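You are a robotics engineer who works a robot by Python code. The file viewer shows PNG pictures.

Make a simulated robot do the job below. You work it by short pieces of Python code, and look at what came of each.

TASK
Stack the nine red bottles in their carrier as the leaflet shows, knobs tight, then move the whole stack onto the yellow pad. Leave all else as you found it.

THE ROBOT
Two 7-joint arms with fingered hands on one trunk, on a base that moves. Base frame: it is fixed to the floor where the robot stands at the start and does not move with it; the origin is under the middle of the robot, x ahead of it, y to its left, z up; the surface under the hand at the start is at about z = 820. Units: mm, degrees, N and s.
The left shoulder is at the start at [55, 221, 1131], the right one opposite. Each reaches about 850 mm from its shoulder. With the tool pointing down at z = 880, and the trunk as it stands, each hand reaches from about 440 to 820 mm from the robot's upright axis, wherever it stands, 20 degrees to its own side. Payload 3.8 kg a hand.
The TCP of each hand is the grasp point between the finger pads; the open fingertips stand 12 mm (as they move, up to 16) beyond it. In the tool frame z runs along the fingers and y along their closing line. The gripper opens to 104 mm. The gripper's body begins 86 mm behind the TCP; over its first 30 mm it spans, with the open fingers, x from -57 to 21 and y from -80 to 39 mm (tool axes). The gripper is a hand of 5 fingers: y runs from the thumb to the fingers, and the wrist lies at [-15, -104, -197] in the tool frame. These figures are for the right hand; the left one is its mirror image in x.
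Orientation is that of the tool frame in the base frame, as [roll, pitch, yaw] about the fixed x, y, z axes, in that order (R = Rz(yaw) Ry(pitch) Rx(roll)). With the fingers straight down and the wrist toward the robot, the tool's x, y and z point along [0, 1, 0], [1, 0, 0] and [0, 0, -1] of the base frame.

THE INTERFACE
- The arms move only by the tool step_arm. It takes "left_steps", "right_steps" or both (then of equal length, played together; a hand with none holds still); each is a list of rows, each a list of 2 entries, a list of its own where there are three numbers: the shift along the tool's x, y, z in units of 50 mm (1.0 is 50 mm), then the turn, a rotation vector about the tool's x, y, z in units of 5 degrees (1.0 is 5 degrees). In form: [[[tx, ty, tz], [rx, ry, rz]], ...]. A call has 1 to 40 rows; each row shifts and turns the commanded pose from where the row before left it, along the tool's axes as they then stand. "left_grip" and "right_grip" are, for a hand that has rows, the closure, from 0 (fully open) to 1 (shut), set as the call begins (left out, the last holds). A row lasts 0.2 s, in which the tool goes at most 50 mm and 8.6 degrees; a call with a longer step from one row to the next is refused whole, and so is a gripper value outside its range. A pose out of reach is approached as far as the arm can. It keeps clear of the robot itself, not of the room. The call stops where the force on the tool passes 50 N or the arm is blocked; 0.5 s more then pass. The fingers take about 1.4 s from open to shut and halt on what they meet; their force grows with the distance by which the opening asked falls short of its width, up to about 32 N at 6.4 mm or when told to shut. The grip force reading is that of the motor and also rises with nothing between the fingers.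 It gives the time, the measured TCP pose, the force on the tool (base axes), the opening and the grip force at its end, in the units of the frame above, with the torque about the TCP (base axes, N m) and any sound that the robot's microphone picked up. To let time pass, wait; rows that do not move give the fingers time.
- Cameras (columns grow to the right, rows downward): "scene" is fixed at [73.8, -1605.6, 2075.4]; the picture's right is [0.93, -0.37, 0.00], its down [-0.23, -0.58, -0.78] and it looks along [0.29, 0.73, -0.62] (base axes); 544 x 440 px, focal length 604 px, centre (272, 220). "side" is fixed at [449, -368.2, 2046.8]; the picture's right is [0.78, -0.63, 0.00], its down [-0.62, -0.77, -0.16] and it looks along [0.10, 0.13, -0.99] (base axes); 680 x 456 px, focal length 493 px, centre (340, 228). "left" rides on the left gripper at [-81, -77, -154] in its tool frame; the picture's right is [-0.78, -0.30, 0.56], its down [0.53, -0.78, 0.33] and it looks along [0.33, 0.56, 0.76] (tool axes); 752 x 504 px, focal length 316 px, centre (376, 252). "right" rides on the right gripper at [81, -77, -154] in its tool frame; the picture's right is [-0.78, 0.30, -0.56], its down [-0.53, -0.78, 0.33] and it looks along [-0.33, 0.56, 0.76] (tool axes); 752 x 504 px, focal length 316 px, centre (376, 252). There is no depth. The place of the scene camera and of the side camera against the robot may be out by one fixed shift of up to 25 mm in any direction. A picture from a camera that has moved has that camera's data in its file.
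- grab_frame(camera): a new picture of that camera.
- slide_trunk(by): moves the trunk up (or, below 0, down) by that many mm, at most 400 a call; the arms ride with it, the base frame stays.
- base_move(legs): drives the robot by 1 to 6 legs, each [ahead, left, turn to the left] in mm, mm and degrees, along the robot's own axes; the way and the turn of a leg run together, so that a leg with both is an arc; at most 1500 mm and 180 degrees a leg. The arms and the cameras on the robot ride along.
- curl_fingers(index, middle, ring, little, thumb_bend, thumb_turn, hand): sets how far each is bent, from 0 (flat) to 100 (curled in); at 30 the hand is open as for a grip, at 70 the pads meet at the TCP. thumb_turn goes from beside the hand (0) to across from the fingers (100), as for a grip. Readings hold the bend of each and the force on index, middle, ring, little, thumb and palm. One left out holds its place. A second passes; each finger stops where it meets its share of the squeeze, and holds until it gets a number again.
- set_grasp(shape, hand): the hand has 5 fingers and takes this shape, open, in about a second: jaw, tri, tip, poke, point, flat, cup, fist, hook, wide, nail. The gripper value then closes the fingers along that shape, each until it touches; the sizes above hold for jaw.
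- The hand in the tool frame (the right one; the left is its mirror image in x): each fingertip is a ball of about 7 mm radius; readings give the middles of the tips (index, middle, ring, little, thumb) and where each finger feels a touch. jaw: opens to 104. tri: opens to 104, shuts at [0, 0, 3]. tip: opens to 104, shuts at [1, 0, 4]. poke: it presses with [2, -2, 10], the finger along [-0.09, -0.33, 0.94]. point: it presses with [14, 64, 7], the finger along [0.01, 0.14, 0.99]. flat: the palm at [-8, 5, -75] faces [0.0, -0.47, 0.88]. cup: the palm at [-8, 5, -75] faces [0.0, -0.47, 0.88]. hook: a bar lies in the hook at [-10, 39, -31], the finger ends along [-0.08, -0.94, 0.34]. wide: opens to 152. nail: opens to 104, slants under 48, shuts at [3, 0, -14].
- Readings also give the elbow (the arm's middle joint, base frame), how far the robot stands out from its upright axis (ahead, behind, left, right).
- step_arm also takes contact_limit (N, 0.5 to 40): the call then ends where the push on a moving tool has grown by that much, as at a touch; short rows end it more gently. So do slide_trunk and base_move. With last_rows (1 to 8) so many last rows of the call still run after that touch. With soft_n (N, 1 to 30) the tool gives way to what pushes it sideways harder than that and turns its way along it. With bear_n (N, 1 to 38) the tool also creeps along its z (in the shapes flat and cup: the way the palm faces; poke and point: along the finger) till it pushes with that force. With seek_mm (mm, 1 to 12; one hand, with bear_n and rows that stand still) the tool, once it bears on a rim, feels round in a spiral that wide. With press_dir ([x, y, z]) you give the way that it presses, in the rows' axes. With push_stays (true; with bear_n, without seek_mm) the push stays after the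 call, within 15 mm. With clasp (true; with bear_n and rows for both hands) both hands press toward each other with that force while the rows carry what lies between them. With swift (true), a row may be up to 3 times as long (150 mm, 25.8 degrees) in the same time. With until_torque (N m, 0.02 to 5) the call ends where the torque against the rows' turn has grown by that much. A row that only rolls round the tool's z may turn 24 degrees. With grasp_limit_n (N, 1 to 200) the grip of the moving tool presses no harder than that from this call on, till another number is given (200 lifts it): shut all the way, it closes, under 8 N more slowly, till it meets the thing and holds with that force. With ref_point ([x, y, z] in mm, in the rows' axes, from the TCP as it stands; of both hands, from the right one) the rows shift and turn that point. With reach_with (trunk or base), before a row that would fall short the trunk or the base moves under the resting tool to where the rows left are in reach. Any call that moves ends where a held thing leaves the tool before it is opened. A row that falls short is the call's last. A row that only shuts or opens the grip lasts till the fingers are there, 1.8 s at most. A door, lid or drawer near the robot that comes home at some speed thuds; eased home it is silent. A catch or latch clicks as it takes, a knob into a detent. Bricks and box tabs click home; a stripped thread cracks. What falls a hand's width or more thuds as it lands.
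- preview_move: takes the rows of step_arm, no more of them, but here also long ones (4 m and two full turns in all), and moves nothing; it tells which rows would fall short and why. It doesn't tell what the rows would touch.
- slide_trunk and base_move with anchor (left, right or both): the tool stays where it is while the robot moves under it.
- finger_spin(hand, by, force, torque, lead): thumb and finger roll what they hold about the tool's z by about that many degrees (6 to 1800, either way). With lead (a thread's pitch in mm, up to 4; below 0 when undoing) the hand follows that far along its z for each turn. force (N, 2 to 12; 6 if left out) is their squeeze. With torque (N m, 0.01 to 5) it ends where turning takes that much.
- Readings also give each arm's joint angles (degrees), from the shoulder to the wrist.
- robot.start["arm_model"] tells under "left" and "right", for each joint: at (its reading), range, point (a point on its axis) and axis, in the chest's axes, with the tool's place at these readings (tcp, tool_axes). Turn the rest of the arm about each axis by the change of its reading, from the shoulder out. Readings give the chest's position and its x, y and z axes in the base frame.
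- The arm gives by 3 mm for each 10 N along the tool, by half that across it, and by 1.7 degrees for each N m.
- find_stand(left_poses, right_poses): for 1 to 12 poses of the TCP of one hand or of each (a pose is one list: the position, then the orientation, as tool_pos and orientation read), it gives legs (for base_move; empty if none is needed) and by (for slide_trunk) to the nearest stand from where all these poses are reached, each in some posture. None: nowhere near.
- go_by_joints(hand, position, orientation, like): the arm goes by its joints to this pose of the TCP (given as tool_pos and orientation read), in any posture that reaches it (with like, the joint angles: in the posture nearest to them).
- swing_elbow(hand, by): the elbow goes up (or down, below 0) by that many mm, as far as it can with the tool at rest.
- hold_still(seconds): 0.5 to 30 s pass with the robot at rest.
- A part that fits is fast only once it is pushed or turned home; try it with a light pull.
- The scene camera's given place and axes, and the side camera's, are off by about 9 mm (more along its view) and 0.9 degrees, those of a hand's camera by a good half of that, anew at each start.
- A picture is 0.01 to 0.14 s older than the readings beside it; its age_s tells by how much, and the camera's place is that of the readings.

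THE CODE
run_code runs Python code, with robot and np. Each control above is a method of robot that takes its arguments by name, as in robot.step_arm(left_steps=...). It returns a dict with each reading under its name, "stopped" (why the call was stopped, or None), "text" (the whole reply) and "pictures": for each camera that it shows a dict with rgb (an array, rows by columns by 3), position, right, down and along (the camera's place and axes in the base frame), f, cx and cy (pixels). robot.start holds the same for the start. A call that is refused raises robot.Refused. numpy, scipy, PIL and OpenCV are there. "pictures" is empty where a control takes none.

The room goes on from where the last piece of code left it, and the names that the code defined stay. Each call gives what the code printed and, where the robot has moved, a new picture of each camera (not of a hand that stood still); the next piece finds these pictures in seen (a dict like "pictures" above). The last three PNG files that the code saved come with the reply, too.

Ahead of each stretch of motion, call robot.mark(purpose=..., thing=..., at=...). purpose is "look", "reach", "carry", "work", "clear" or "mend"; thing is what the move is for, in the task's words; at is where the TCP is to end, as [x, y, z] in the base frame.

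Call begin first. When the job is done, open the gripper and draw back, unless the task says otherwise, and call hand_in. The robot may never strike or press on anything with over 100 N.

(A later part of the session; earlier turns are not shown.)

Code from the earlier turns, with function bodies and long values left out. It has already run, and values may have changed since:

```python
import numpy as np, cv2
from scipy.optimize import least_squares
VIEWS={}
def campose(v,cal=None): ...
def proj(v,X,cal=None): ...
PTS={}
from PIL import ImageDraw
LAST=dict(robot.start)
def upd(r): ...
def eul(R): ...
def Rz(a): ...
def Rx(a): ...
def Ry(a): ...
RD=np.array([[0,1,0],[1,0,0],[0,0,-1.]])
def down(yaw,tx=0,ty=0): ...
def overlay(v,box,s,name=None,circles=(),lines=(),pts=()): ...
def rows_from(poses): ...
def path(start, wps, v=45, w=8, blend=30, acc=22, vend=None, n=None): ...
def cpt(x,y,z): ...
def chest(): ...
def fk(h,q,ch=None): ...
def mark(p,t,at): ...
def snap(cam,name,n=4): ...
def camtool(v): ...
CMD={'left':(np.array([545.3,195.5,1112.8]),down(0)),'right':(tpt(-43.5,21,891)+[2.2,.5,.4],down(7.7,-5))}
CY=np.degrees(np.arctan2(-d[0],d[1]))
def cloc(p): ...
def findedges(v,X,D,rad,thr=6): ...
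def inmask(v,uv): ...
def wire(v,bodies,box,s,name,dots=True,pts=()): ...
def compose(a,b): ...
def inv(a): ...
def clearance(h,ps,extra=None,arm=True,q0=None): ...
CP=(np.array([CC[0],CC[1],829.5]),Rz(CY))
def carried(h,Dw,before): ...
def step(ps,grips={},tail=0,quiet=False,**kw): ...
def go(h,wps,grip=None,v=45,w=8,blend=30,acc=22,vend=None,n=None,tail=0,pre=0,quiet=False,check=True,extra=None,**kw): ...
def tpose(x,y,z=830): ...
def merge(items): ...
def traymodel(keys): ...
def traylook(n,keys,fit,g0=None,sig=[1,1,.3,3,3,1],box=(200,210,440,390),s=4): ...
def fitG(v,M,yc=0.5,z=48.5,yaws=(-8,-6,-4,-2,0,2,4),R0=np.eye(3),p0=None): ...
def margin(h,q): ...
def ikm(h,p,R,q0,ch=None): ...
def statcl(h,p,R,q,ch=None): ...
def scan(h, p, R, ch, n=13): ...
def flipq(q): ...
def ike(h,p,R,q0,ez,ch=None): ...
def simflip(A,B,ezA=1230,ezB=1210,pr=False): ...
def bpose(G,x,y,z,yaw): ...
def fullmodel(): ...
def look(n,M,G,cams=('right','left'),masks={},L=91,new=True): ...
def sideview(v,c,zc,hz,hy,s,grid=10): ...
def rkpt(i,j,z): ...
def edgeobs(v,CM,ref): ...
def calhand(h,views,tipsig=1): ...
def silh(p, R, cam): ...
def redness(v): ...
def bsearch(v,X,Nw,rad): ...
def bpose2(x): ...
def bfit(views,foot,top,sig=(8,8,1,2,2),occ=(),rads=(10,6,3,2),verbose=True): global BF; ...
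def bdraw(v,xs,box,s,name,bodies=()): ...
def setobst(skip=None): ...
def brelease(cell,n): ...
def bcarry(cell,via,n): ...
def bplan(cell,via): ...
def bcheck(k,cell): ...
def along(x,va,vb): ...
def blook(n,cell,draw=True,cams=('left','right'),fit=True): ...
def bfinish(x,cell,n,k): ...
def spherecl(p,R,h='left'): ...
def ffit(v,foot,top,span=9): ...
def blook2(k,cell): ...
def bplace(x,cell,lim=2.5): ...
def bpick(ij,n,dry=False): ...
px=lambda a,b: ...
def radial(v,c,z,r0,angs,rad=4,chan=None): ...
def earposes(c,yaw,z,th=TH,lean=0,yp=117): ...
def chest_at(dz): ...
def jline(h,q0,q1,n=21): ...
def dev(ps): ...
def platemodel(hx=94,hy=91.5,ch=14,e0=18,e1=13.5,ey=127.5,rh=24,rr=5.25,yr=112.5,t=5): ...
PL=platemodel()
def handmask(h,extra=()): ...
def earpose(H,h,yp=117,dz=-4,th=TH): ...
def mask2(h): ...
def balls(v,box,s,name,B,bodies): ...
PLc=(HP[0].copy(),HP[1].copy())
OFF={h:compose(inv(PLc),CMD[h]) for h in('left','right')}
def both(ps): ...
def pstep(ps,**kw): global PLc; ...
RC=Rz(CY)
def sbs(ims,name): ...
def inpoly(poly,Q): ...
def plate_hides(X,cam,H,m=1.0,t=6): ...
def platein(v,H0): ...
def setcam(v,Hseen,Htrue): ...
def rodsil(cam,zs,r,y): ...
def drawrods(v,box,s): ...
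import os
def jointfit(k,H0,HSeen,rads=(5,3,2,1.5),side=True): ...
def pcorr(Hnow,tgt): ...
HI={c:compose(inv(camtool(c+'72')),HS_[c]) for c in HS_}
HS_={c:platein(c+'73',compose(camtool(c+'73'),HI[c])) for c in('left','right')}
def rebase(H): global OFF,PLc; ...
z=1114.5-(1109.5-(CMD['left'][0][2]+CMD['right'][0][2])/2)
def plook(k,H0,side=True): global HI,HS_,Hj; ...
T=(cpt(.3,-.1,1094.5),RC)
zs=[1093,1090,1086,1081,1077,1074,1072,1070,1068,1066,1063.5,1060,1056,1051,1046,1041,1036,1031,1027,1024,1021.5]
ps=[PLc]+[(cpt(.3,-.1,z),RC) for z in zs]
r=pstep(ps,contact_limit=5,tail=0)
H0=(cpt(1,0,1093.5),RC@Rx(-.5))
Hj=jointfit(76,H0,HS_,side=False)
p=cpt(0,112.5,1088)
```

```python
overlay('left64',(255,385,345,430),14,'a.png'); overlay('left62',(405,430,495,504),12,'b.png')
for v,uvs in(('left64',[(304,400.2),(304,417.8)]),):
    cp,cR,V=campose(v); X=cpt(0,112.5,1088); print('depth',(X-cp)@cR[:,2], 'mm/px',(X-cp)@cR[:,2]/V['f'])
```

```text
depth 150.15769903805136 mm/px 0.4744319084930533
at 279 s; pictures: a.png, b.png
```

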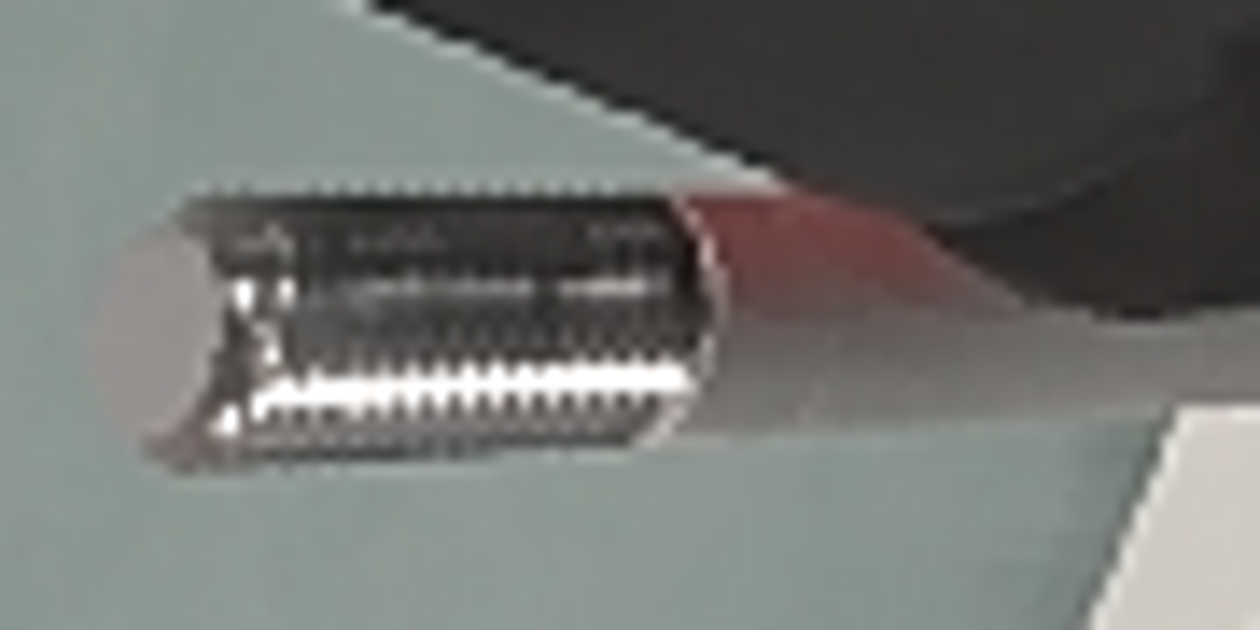

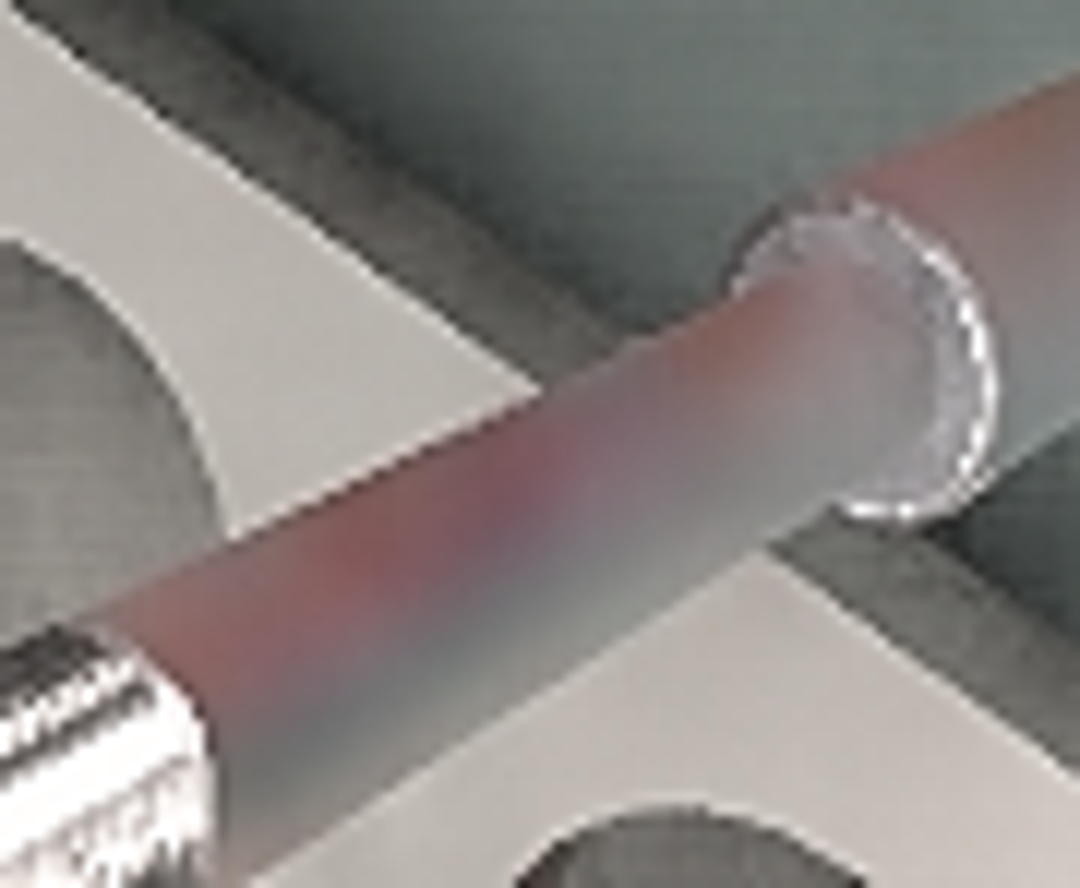

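```python
rebase((cpt(.4,-.35,1093.6),Rz(CY+.27)@Rx(-.8)))
zs=[1091,1088.5,1085,1081,1077,1074,1072,1070,1068,1066,1063.5,1060,1056,1051,1046,1041,1036,1031,1027,1024,1022]
ps=[PLc,(cpt(0,0,1093.6),RC@Rx(-.8))]+[(cpt(0,0,z),RC) for z in zs]
r=pstep(ps,contact_limit=5,tail=0)
print(CMD['left'][0],CMD['right'][0],r['left_fingertips'][0])
plook(77,None)
```

```text
t 283.9 stopped: None
left [441.8, 99.3, 1014.9] [179.0, 34.2, 99.7] F [-0.3, 2.0, -1.3] T [-0.01, -0.01, -0.18] gap 24.5 ff [17.1, 0.0, 0.0, 0.0, 17.7, 0.1] err [ 0.2  1.2 -0.1] rows 22 q [ 60  68 -48 141  53 -67  92]
right [486.3, -140.5, 1018.3] [179.0, -36.0, 101.6] F [3.3, -3.5, -1.4] T [-0.01, 0.04, 0.02] gap 24.7 ff [19.9, 0.1, 0.0, 0.0, 18.1, 0.0] err [-0.1 -2.5  1.1] rows 22 q [ 40  55 -19 120  77 -69  42]
[ 441.56   98.1  1015.  ] [ 486.39 -138.02 1017.24] [-0.1, 19.4, 2.6]
fit [ 0.84  1.9  -0.43 -0.82  1.19  0.67] n 411 med px 0.3 sd [0.04 0.06 0.09 0.06 0.08 0.04]
fit [ 0.4  -0.2  -1.77 -0.79  1.15  0.11] n 399 med px 0.31 sd [0.04 0.08 0.1  0.06 0.09 0.04]
left [  -0.1    0.6 1019.5] [-0.4   1.46  0.18]
right [  -0.4    0.3 1018.6] [-0.34  1.66  0.2 ]
at 284 s; pictures: scene, right, left, side
```

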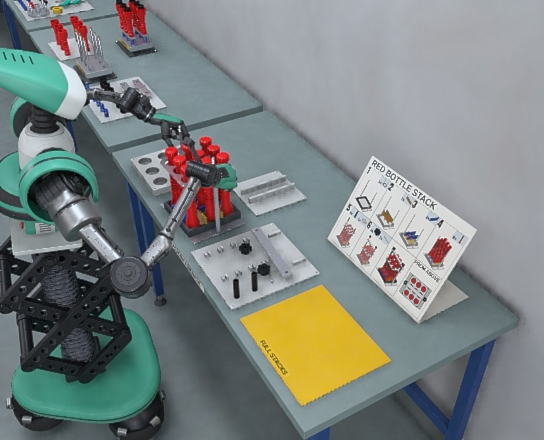

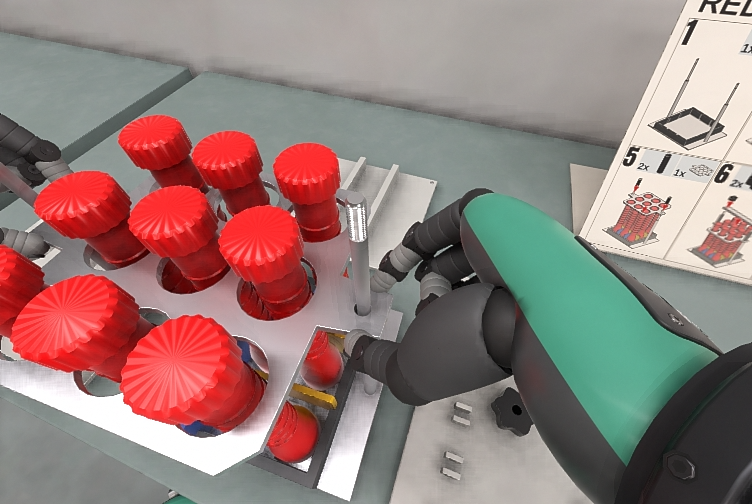

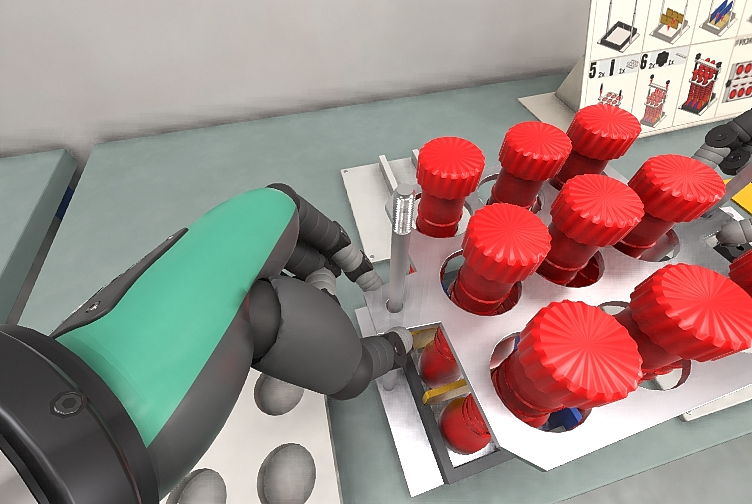

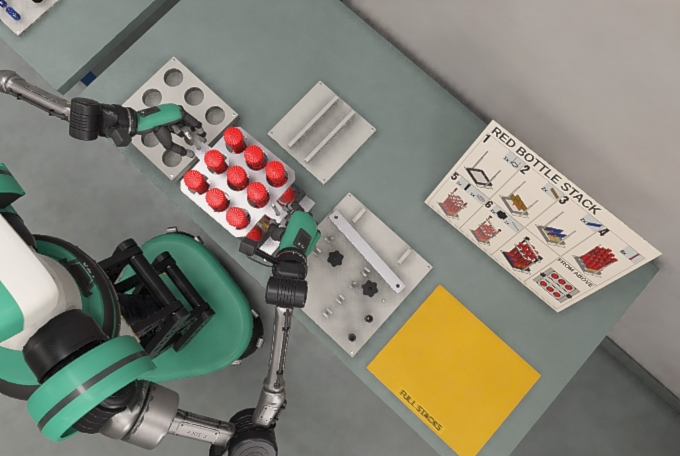

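```python
rebase((cpt(0,0,1021),RC))
ps=[PLc]+[(cpt(.2,0,z),RC) for z in (1019.5,1018,1016.8,1015.6,1014.5)]
r=pstep(ps,contact_limit=3.5,tail=2)
print(CMD['left'][0],CMD['right'][0],r['left_fingertips'][0],r.get('left_mean force'),r.get('right_mean force'))
plook(78,None)
sbs([overlay('left78',(360,270,440,400),8),overlay('right78',(315,274,395,404),8)],'a.png')
v=snap('scene','scene78',6); overlay(v,(150,120,260,250),8,'b.png')
```

```text
t 285.3 stopped: stopped in row 4 (left hand): the force on the tool changed by as much as was asked; the commanded pose now lies on the row's line, as far along as the tool got
left [442.1, 99.6, 1013.7] [178.9, 34.2, 99.8] F [-0.4, 2.5, -1.5] T [0.0, 0.01, 0.04] gap 25.3 ff [18.3, 0.0, 0.1, 0.1, 17.5, 0.0] err [0.3 1.5 5.2] rows 5 q [ 60  68 -48 140  53 -67  92]
right [487.5, -141.0, 1016.2] [178.9, -35.9, 101.7] F [0.0, -3.1, -0.1] T [0.02, -0.01, -0.04] gap 25.2 ff [18.2, 0.1, 0.0, 0.1, 18.6, 0.1] err [ 0.9 -3.   5.5] rows 5 q [ 39  55 -19 120  77 -68  42]
[ 441.76   98.14 1013.7 ] [ 486.59 -137.98 1016.2 ] [-2.6, 18.9, 4.4] None None
fit [ 0.37 -0.21 -0.85  0.64 -0.94  0.03] n 403 med px 0.25 sd [0.04 0.06 0.09 0.06 0.07 0.04]
fit [-0.58 -0.02  0.94  0.67 -1.    0.15] n 389 med px 0.31 sd [0.05 0.08 0.1  0.06 0.09 0.04]
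left [   1.1    1.1 1018.2] [0.08 0.38 0.19]
right [   0.6    0.1 1017.3] [0.23 0.45 0.3 ]
at 285 s; pictures: scene, side, a.png, b.png
```

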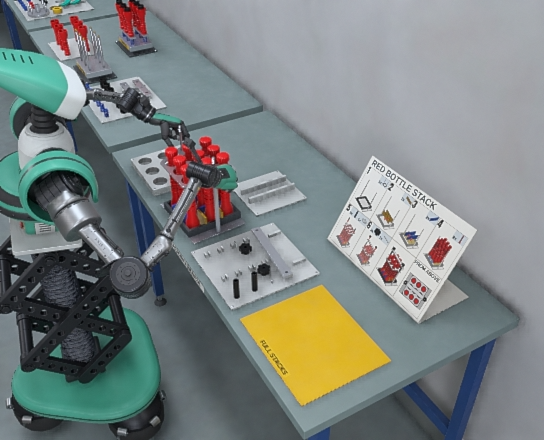

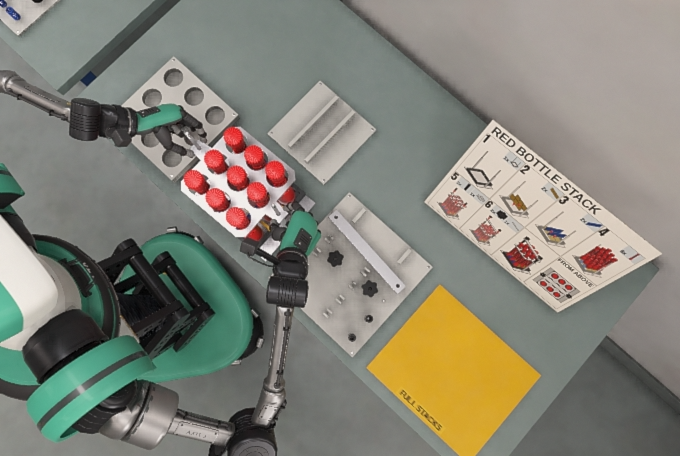

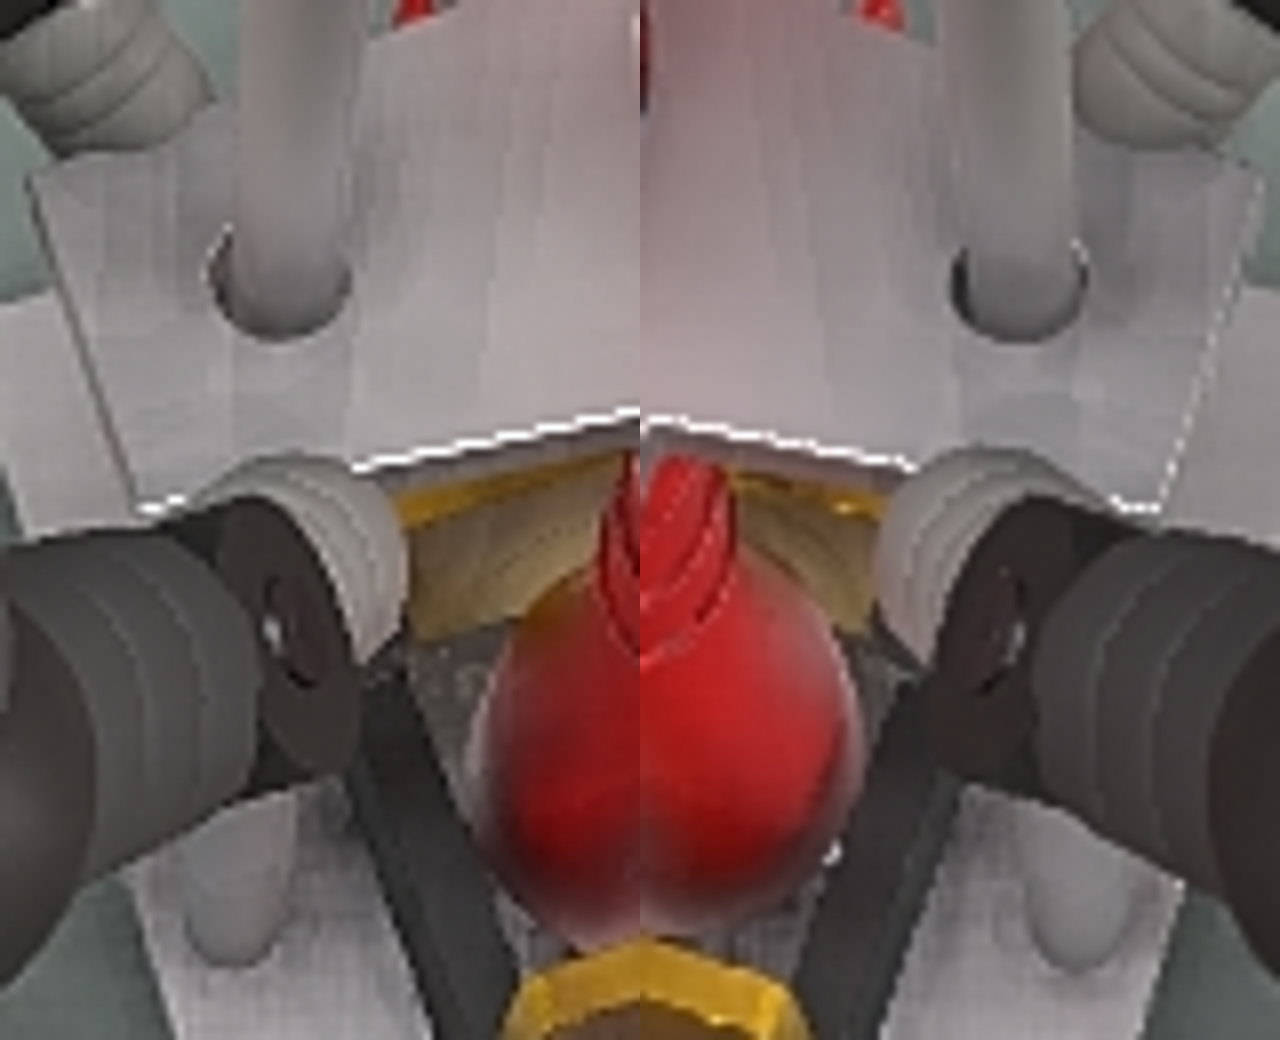

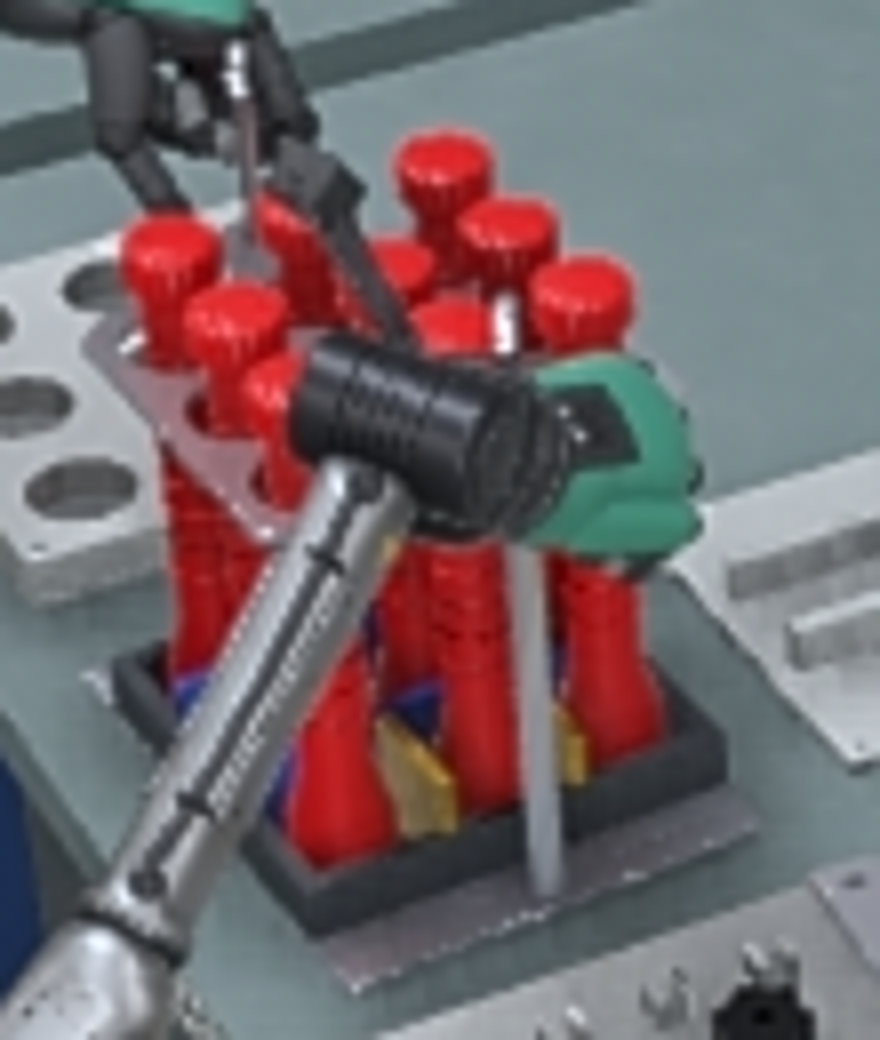

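```python
LPARK=(cpt(0,195,1050),RC@RD@Ry(-62)); RS1=down(5)
HS1=(np.array([441,-434,948.]),RS1)
L0,R0=CMD['left'],CMD['right']
wl=[(L0[0]+RC@[0,30,14],L0[1]),LPARK]
wr=[(R0[0]+RC@[0,-32,14],R0[1]),(np.array([470,-300,1010.]),down(8,0,14)),HS1]
pr=path(R0,wr,v=44,acc=11,blend=20); n=len(pr)-1; pl=path(L0,wl,v=44,acc=11,blend=20,n=n)
pl=[L0]*2+pl; pr=[R0]*2+pr
print(n,clearance('left',pl),clearance('right',pr))
print(robot.preview_move(left_steps=rows_from(pl),right_steps=rows_from(pr))['text'][:300])
for dz,ch in((0,chest()),(140,(np.array([-24.5,0,1300]),Ry(1.2)))):
    q,e=ikm('left',*LPARK,np.array(LAST['left_joint angles']),ch); print(dz,'L',e.round(1),q.round(),fk('left',q,ch)[2][3].round())
    for nm,T in [('sl',HS1),('grasp',(np.array([441,-434,887.]),RS1)),('rodL',(cpt(0,112.5,1175),down(CY+35))),('rodL low',(cpt(0,112.5,1076),down(CY+35))),('rodR',(cpt(0,-112.5,1175),down(CY+10)))]:
        q,e=ikm('right',*T,np.array([70,79,-87,113,81,-37,-22.]),ch); print(dz,nm,e.round(1),q.round(),fk('right',q,ch)[2][3].round())
```

```text
11 {'rodL': (17, 2, 0), 'c11': (39, 0, 0), 'c01': (40, 0, 0), 'c-11': (38, 1, 3)} {'rodR': (16, 1, 3), 'c1-1': (36, 1, 0), 'c0-1': (38, 1, 3), 'c-1-1': (35, 0, 3)}
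every row is in reach
left fingertips at the last pose, as now bent (base frame): [[448.0, 169.0, 1050.0], [417.0, 225.0, 1070.0], [412.0, 237.0, 1059.0], [409.0, 248.0, 1051.0], [410.0, 163.0, 1052.0]]
right fingertips at the last pose, as now bent (base frame): [[461.0, -431.0, 942.0], [439.0, -44
0 L 0.0 [ 62. 103. -62. 140.  88. -12.  74.] [  25.  511. 1188.]
0 sl 0.0 [ 80. 103. -76. 118.  84. -49.  13.] [  15. -513. 1172.]
0 grasp 0.0 [ 76. 101. -83. 116.  78. -39.  16.] [  24. -514. 1167.]
0 rodL 0.0 [120.  21. -77.  97.  92. -77.  35.] [ 309. -299. 1265.]
0 rodL low 0.0 [107.  24. -79. 107.  79. -72.  41.] [ 324. -313. 1204.]
0 rodR 0.0 [116.  52. -73. 109.  88. -86.  39.] [ 239. -434. 1224.]
140 L 0.0 [  4.  82. -32. 124.  39.  -4. 100.] [  43.  509. 1247.]
140 sl 0.0 [ 66.  89. -90. 104.  69. -30.  21.] [  45. -513. 1285.]
140 grasp 0.0 [ 58.  83. -91.  97.  62. -22.  27.] [  67. -508. 1265.]
140 rodL 0.0 [ 96.  23. -83. 102.  74. -67.  37.] [ 294. -310. 1324.]
140 rodL low 0.0 [ 81.  24. -84. 104.  60. -64.  38.] [ 291. -312. 1254.]
140 rodR 0.0 [ 92.  55. -79. 115.  72. -72.  41.] [ 204. -445. 1308.]
at 285 s; pictures: scene, side
```

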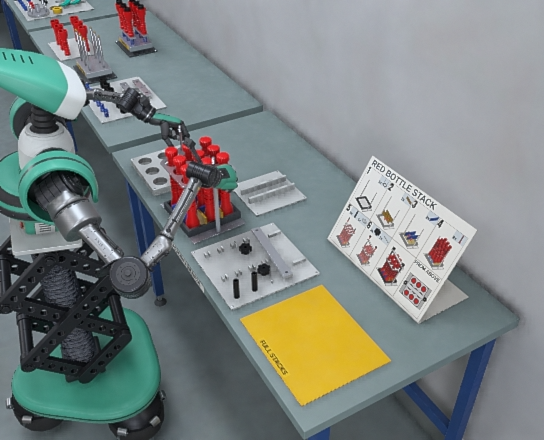

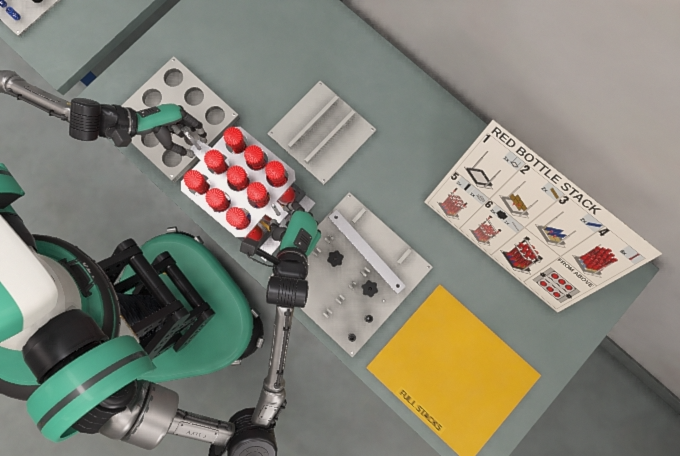

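```python
LPARK=(cpt(12,205,1050),RC@RD@Ry(-62))
wl=[(L0[0]+RC@[0,30,14],L0[1]),LPARK]
pl=[L0]*2+path(L0,wl,v=44,acc=11,blend=20,n=n)
mark('clear','hole plate',HS1[0])
r=step({'left':pl,'right':pr},{'left':.5,'right':.5},tail=0)
assert r['stopped'] is None
mark('reach','black sleeve 1',[441,-434,887])
r=upd(robot.set_grasp(shape='tri',hand='right')); print(r['right_fingertips'],r['right_elbow'],r['left_elbow'])
```

```text
t 289.6 stopped: None
left [439.0, 181.3, 1050.3] [-179.5, 61.8, 101.2] F [0.2, -0.2, 0.0] T [0.03, 0.01, 0.0] gap 52.4 ff [0.0, 0.0, 0.0, 0.0, 0.1, 0.0] err [ 0.3 -0.9  0.3] rows 13 q [ 52 104 -52 138 100 -10  63]
right [441.6, -435.5, 947.2] [-179.9, -0.6, 95.2] F [-0.2, -0.2, 0.9] T [0.01, -0.02, 0.02] gap 51.4 ff [0.0, 0.0, 0.0, 0.1, 0.0, 0.0] err [ 0.6 -1.5 -0.8] rows 13 q [-10  61  34 116  68 -76   4]
[[7.3, 55.5, 3.5], [-8.0, 55.3, 3.9], [-25.8, -7.0, -54.5], [-35.7, -7.4, -62.2], [-0.5, -57.9, 1.9]] [32.6, -485.4, 1022.7] [26.6, 509.1, 1199.8]
at 290 s; pictures: scene, right, left, side
```

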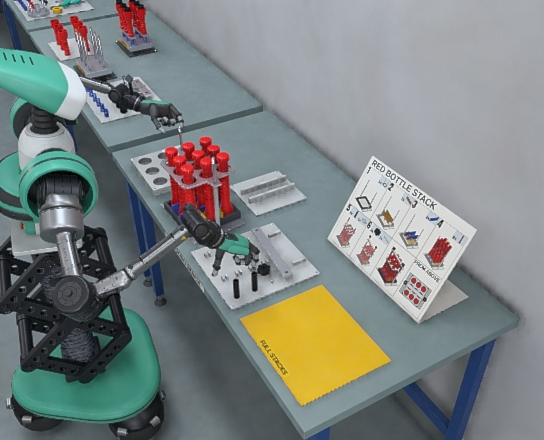

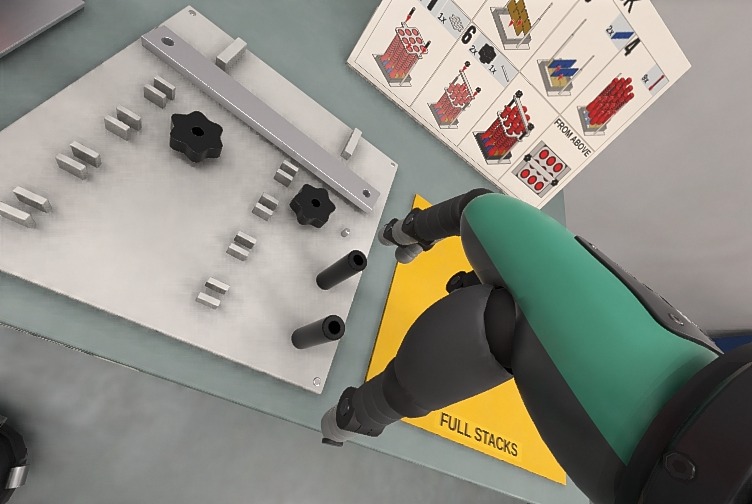

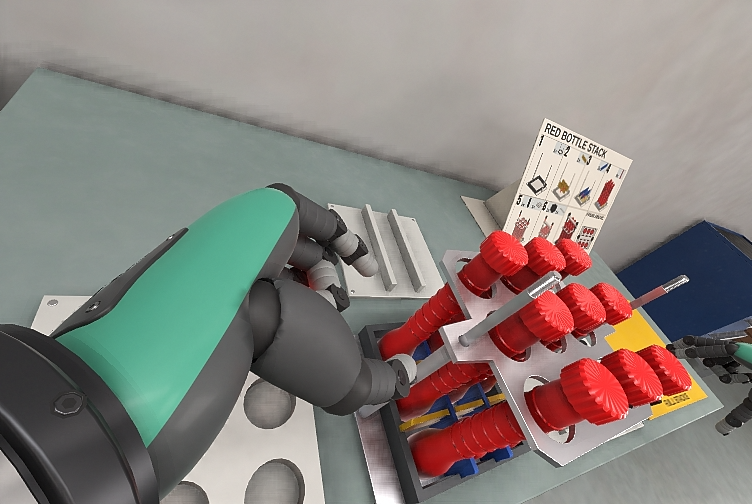

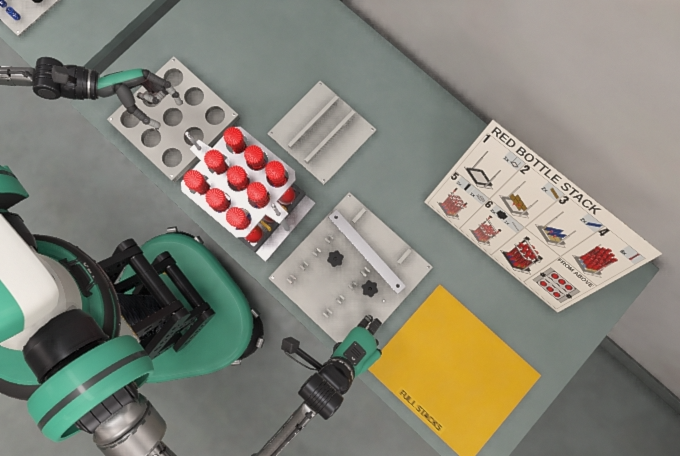

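```python
for c in('left','right','side'): snap(c,c+'79',6)
overlay('right79',(345,0,695,210),4,'a.png')
overlay('right79',(270,170,400,360),6,'b.png',pts=[PTS['sl1'],PTS['sl2'],PTS['k2'],PTS['sl1']*[1,1,0]+[0,0,830],PTS['sl2']*[1,1,0]+[0,0,830]])
STK=merge([(fullmodel(),(np.zeros(3),np.eye(3))),(PL,(np.array([0,0,189.5]),np.eye(3)))])
wire('side79',[(STK,CP)],(170,110,330,270),7,'c.png')
```

```text
at 290 s; pictures: a.png, b.png, c.png
```

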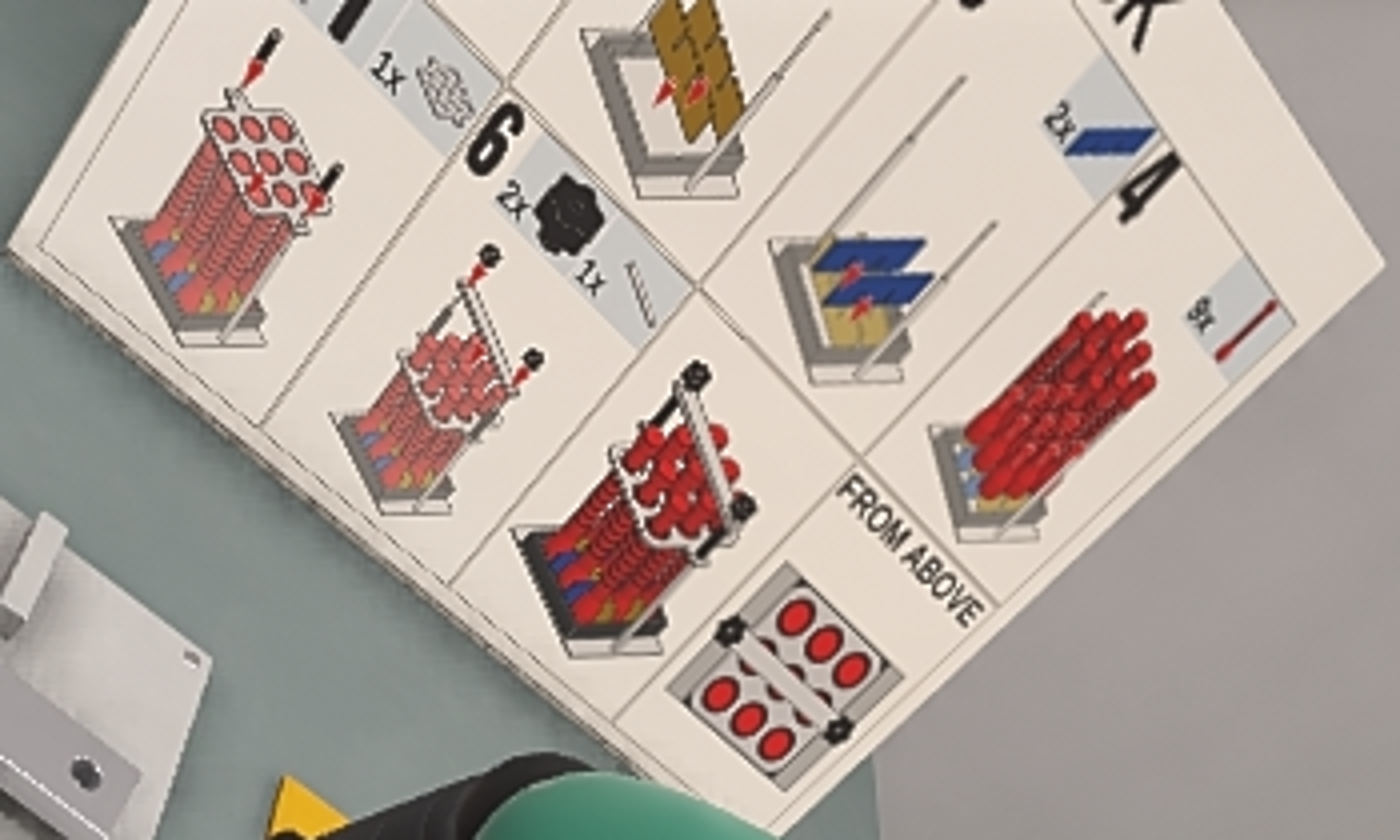

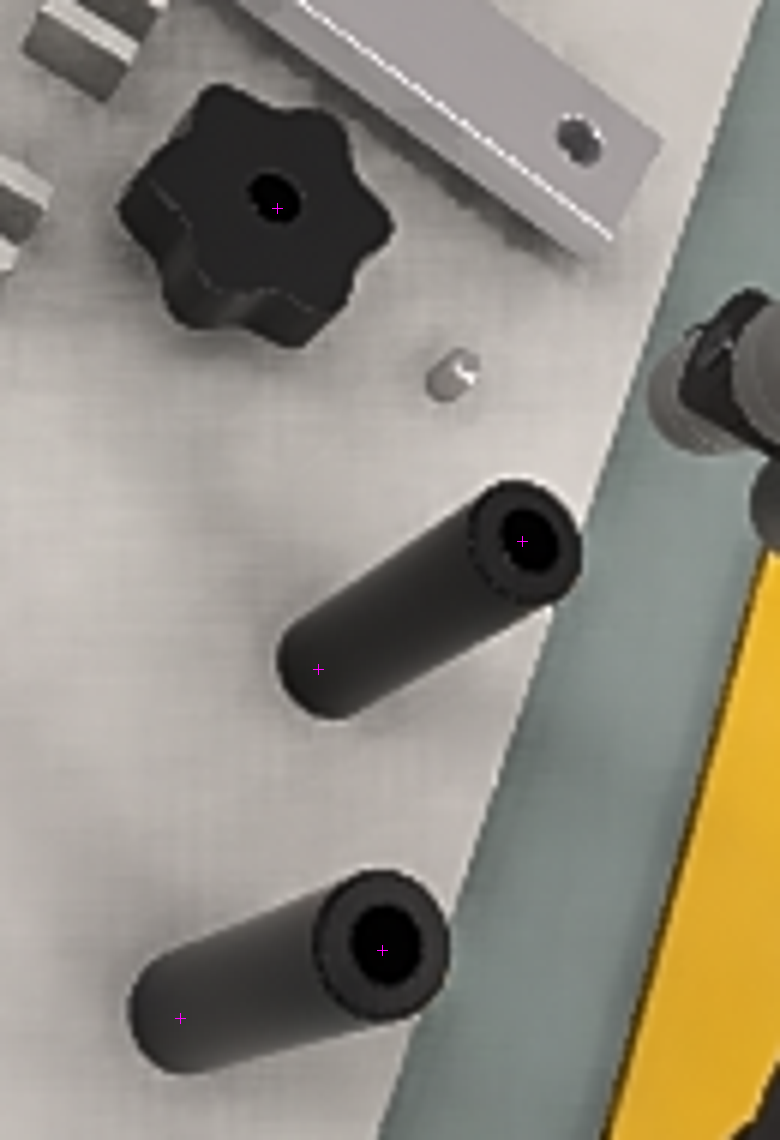

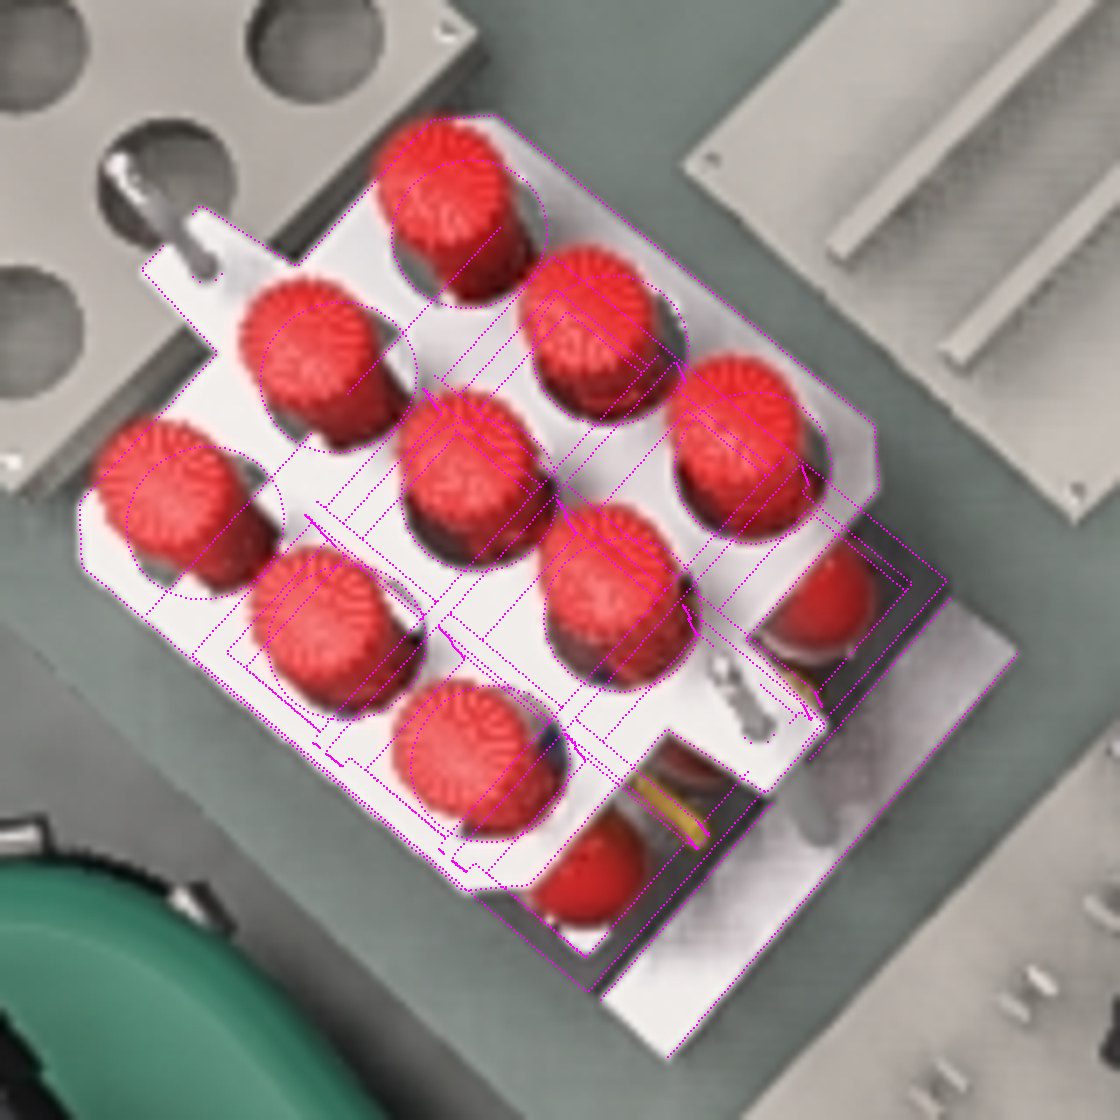

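```python
def cylpts(top,ax,L,ro,cam,ri=None,ends=(1,1),sp=2.):
    # outline of a cylinder: top centre, unit axis pointing up; returns points, tangents, tags
    c=cam-top; w=c-ax*(c@ax); d=np.linalg.norm(w); w/=d; u=np.cross(ax,w); a0=np.arccos(min(ro/d,1)); P=[];D=[];G=[]
    for s in(1,-1):
        for t in np.arange(1,L,sp): P.append([s*a0,t,ro]); G.append(0)
    h=c@ax
    for a in np.radians(np.arange(-180,180,12.)):
        if ends[0] and (abs(a)>a0+.1 if h>0 else abs(a)<a0-.1): P.append([a,0,ro-.15]); G.append(1)
        if ends[1] and (abs(a)<a0-.1 if h>-L else abs(a)>a0+.1): P.append([a,L,ro-.15]); G.append(2)
        if ri and h>0: P.append([a,0,ri]); G.append(3)
    P=np.array(P); G=np.array(G); rad=np.cos(P[:,:1])*w+np.sin(P[:,:1])*u
    X=top-P[:,1:2]*ax+rad*P[:,2:]; T=np.where((G==0)[:,None],ax,np.cross(ax,rad))
    return X,T,G,rad
def cylfit(views,top,ax,L,ro,ri,sig,rads=(5,3,2,1.5),vis=None,ends=(1,1),verbose=True,thr=4):
    # x: shift of top (3), shift of the lower end (2), dL, dro, dri
    x=np.zeros(8); sig=np.array(sig,float); global CF
    def un(x):
        a=ax*L-np.array([x[3],x[4],0])+np.array([x[0],x[1],0]); return top+x[:3],a/np.linalg.norm(a),L+x[5],ro+x[6],(ri+x[7] if ri else None)
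    for rad in rads:
        t,a,l,r1,r2=un(x); data=[]
        for v in views:
            cp=campose(v)[0]; X,T,G,N=cylpts(t,a,l,r1,cp,r2,ends); ok=inmask(v,proj(v,X))
            if vis: ok&=vis(v,X,G,(t-X)@a)
            if ok.sum()==0: continue
            e,n,g=findedges(v,X[ok],T[ok],rad,thr); k=np.where(ok)[0][g]; data.append((v,((t-X[k])@a)/l,N[k],G[k],e[g],n[g]))
        def res(x):
            t,a,l,r1,r2=un(x); r=[]
            for v,s,N,G,e,n in data:
                Nn=N-np.outer(N@a,a); X=t-np.outer(s*l,a)+Nn*np.where(G==3,r2 or 0,np.where(G==0,r1,r1-.15))[:,None]; r.append(((proj(v,X)-e)*n).sum(1)/.5)
            return np.concatenate(r+[x/sig])
        s=least_squares(res,x,loss='soft_l1'); x=s.x
    CF=data
    if verbose: print('cyl',x.round(2),'n',[len(d[1]) for d in data],'med',(np.median(np.abs(s.fun))*.5).round(2),'sd',np.sqrt(np.diag(np.linalg.inv(s.jac.T@s.jac)))[:5].round(2))
    return un(x)
def cyldraw(v,cs,box,s,name=None):
    im=overlay(v,box,s); d=ImageDraw.Draw(im)
    for c in cs:
        X=cylpts(c[0],c[1],c[2],c[3],campose(v)[0],c[4])[0]
        for a,b in proj(v,X): d.rectangle([(a-box[0])*s-1,(b-box[1])*s-1,(a-box[0])*s+1,(b-box[1])*s+1],fill=(0,255,255))
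    if name: im.save(name)
    return im
Z=np.array([0,0,1.]); VIEWS['right79']['mask']=[]
cs=[]
for k in('sl1','sl2'):
    best=[]
    c=cylfit(['right79'],PTS[k],Z,64.8,8.5,4.8,(3,3,.01,3,3,5,1,1)); cs.append(c); print(k,c[0].round(1),(c[0]-c[1]*c[2]).round(1),np.round(c[2:],2))
cyldraw('right79',cs,(280,240,380,360),9,'b.png');
```

```text
cyl [ 0.95 -0.09  0.    0.57  0.36 -2.38  0.15 -0.18] n [120] med 0.07 sd [0.08 0.08 0.01 0.79 0.71]
sl1 [ 441.9 -434.2  894.8] [ 441.6 -433.7  832.3] [62.42  8.65  4.62]
cyl [  2.55  -1.56  -0.   -13.93   5.93 -17.06  -0.18   3.24] n [103] med 0.19 sd [0.14 0.11 0.01 1.37 0.66]
sl2 [ 501.  -427.1  894.8] [ 489.3 -421.8  848.8] [47.74  8.32  8.04]
at 290 s; pictures: b.png
```

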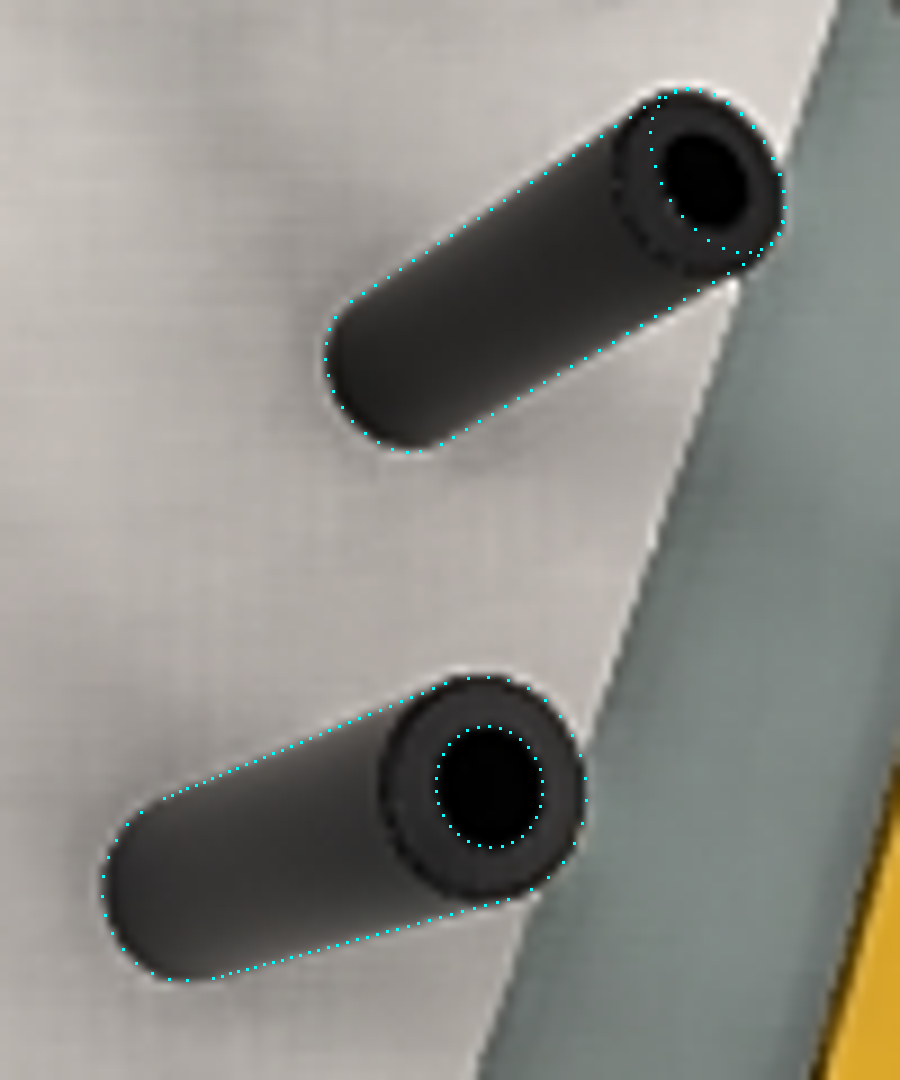

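```python
SL=[cylfit(['right79'],PTS[k]+[1,0,0],Z,63,8.65,4.62,(3,3,.01,3,3,.01,.01,.01),rads=(3,2,1.5)) for k in('sl1','sl2')]
for c in SL: print(c[0].round(1),(c[0]-c[1]*c[2]).round(1))
HSR=np.array([[9,24,4,8.5],[-9,24,4,8.5],[9,35,-9,9],[-9,35,-9,9],[9,40,-35,10],[-9,40,-35,10],[0,-25,3,10],[0,-30,-15,11],[5,-40,-50,22],[10,28,-70,14],[-15,28,-70,14],[-42,25,-70,16],[-35,15,-40,22],[-15,-10,-95,42],[-15,-55,-135,45],[-15,-80,-165,45],[-15,-104,-197,50],[81,-77,-154,28],[45,-80,-165,15]],float); HS=HSR
cur=camtool('right79'); SO=np.array([.4,1.2,-8])
tgt=CMD['right'][0]+(SL[0][0]-RS1@SO-cur[0]); print(tgt, cur[0]-CMD['right'][0])
mark('reach','black sleeve 1',tgt)
r=go('right',[np.array([tgt[0],tgt[1],925.]),tgt],grip=.62,v=16,acc=8,blend=10,tail=1)
v=snap('right','right80',4); VIEWS[v]['mask']=[]
overlay(v,(300,240,440,400),7,'a.png',circles=[(camtool(v)[0]+camtool(v)[1]@t,7.3) for t in np.array(r['right_fingertips'])[[0,1,4]]],pts=[SL[0][0]]); print(r['right_fingertips'])
```

```text
cyl [-0.05 -0.09  0.   -0.26  0.2  -0.    0.   -0.  ] n [120] med 0.06 sd [0.07 0.07 0.01 0.13 0.13]
cyl [-0.24 -0.83 -0.   -0.62 -0.61 -0.   -0.   -0.  ] n [120] med 0.09 sd [0.12 0.08 0.01 0.19 0.12]
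[ 441.9 -434.2  894.8] [ 441.7 -433.9  831.8]
[ 499.2 -426.4  894.8] [ 498.8 -426.2  831.8]
[ 439.53 -433.6   888.91] [ 1.25 -1.09 -2.16]
clear {}
t 292.4 stopped: None
right [437.5, -434.9, 885.8] [-180.0, -0.6, 95.2] F [0.0, 0.3, 0.0] T [0.02, 0.0, 0.0] gap 39.5 ff [0.0, 0.0, 0.1, 0.1, 0.0, 0.0] err [-2.  -1.3 -3.1] rows 6 q [-14  56  30 116  62 -69   2]
[[9.0, 27.1, 4.3], [-7.9, 25.8, 3.7], [-25.8, -7.0, -54.5], [-36.3, -8.0, -61.2], [0.1, -26.8, 3.1]]
at 292 s; pictures: scene, right, side, a.png
```

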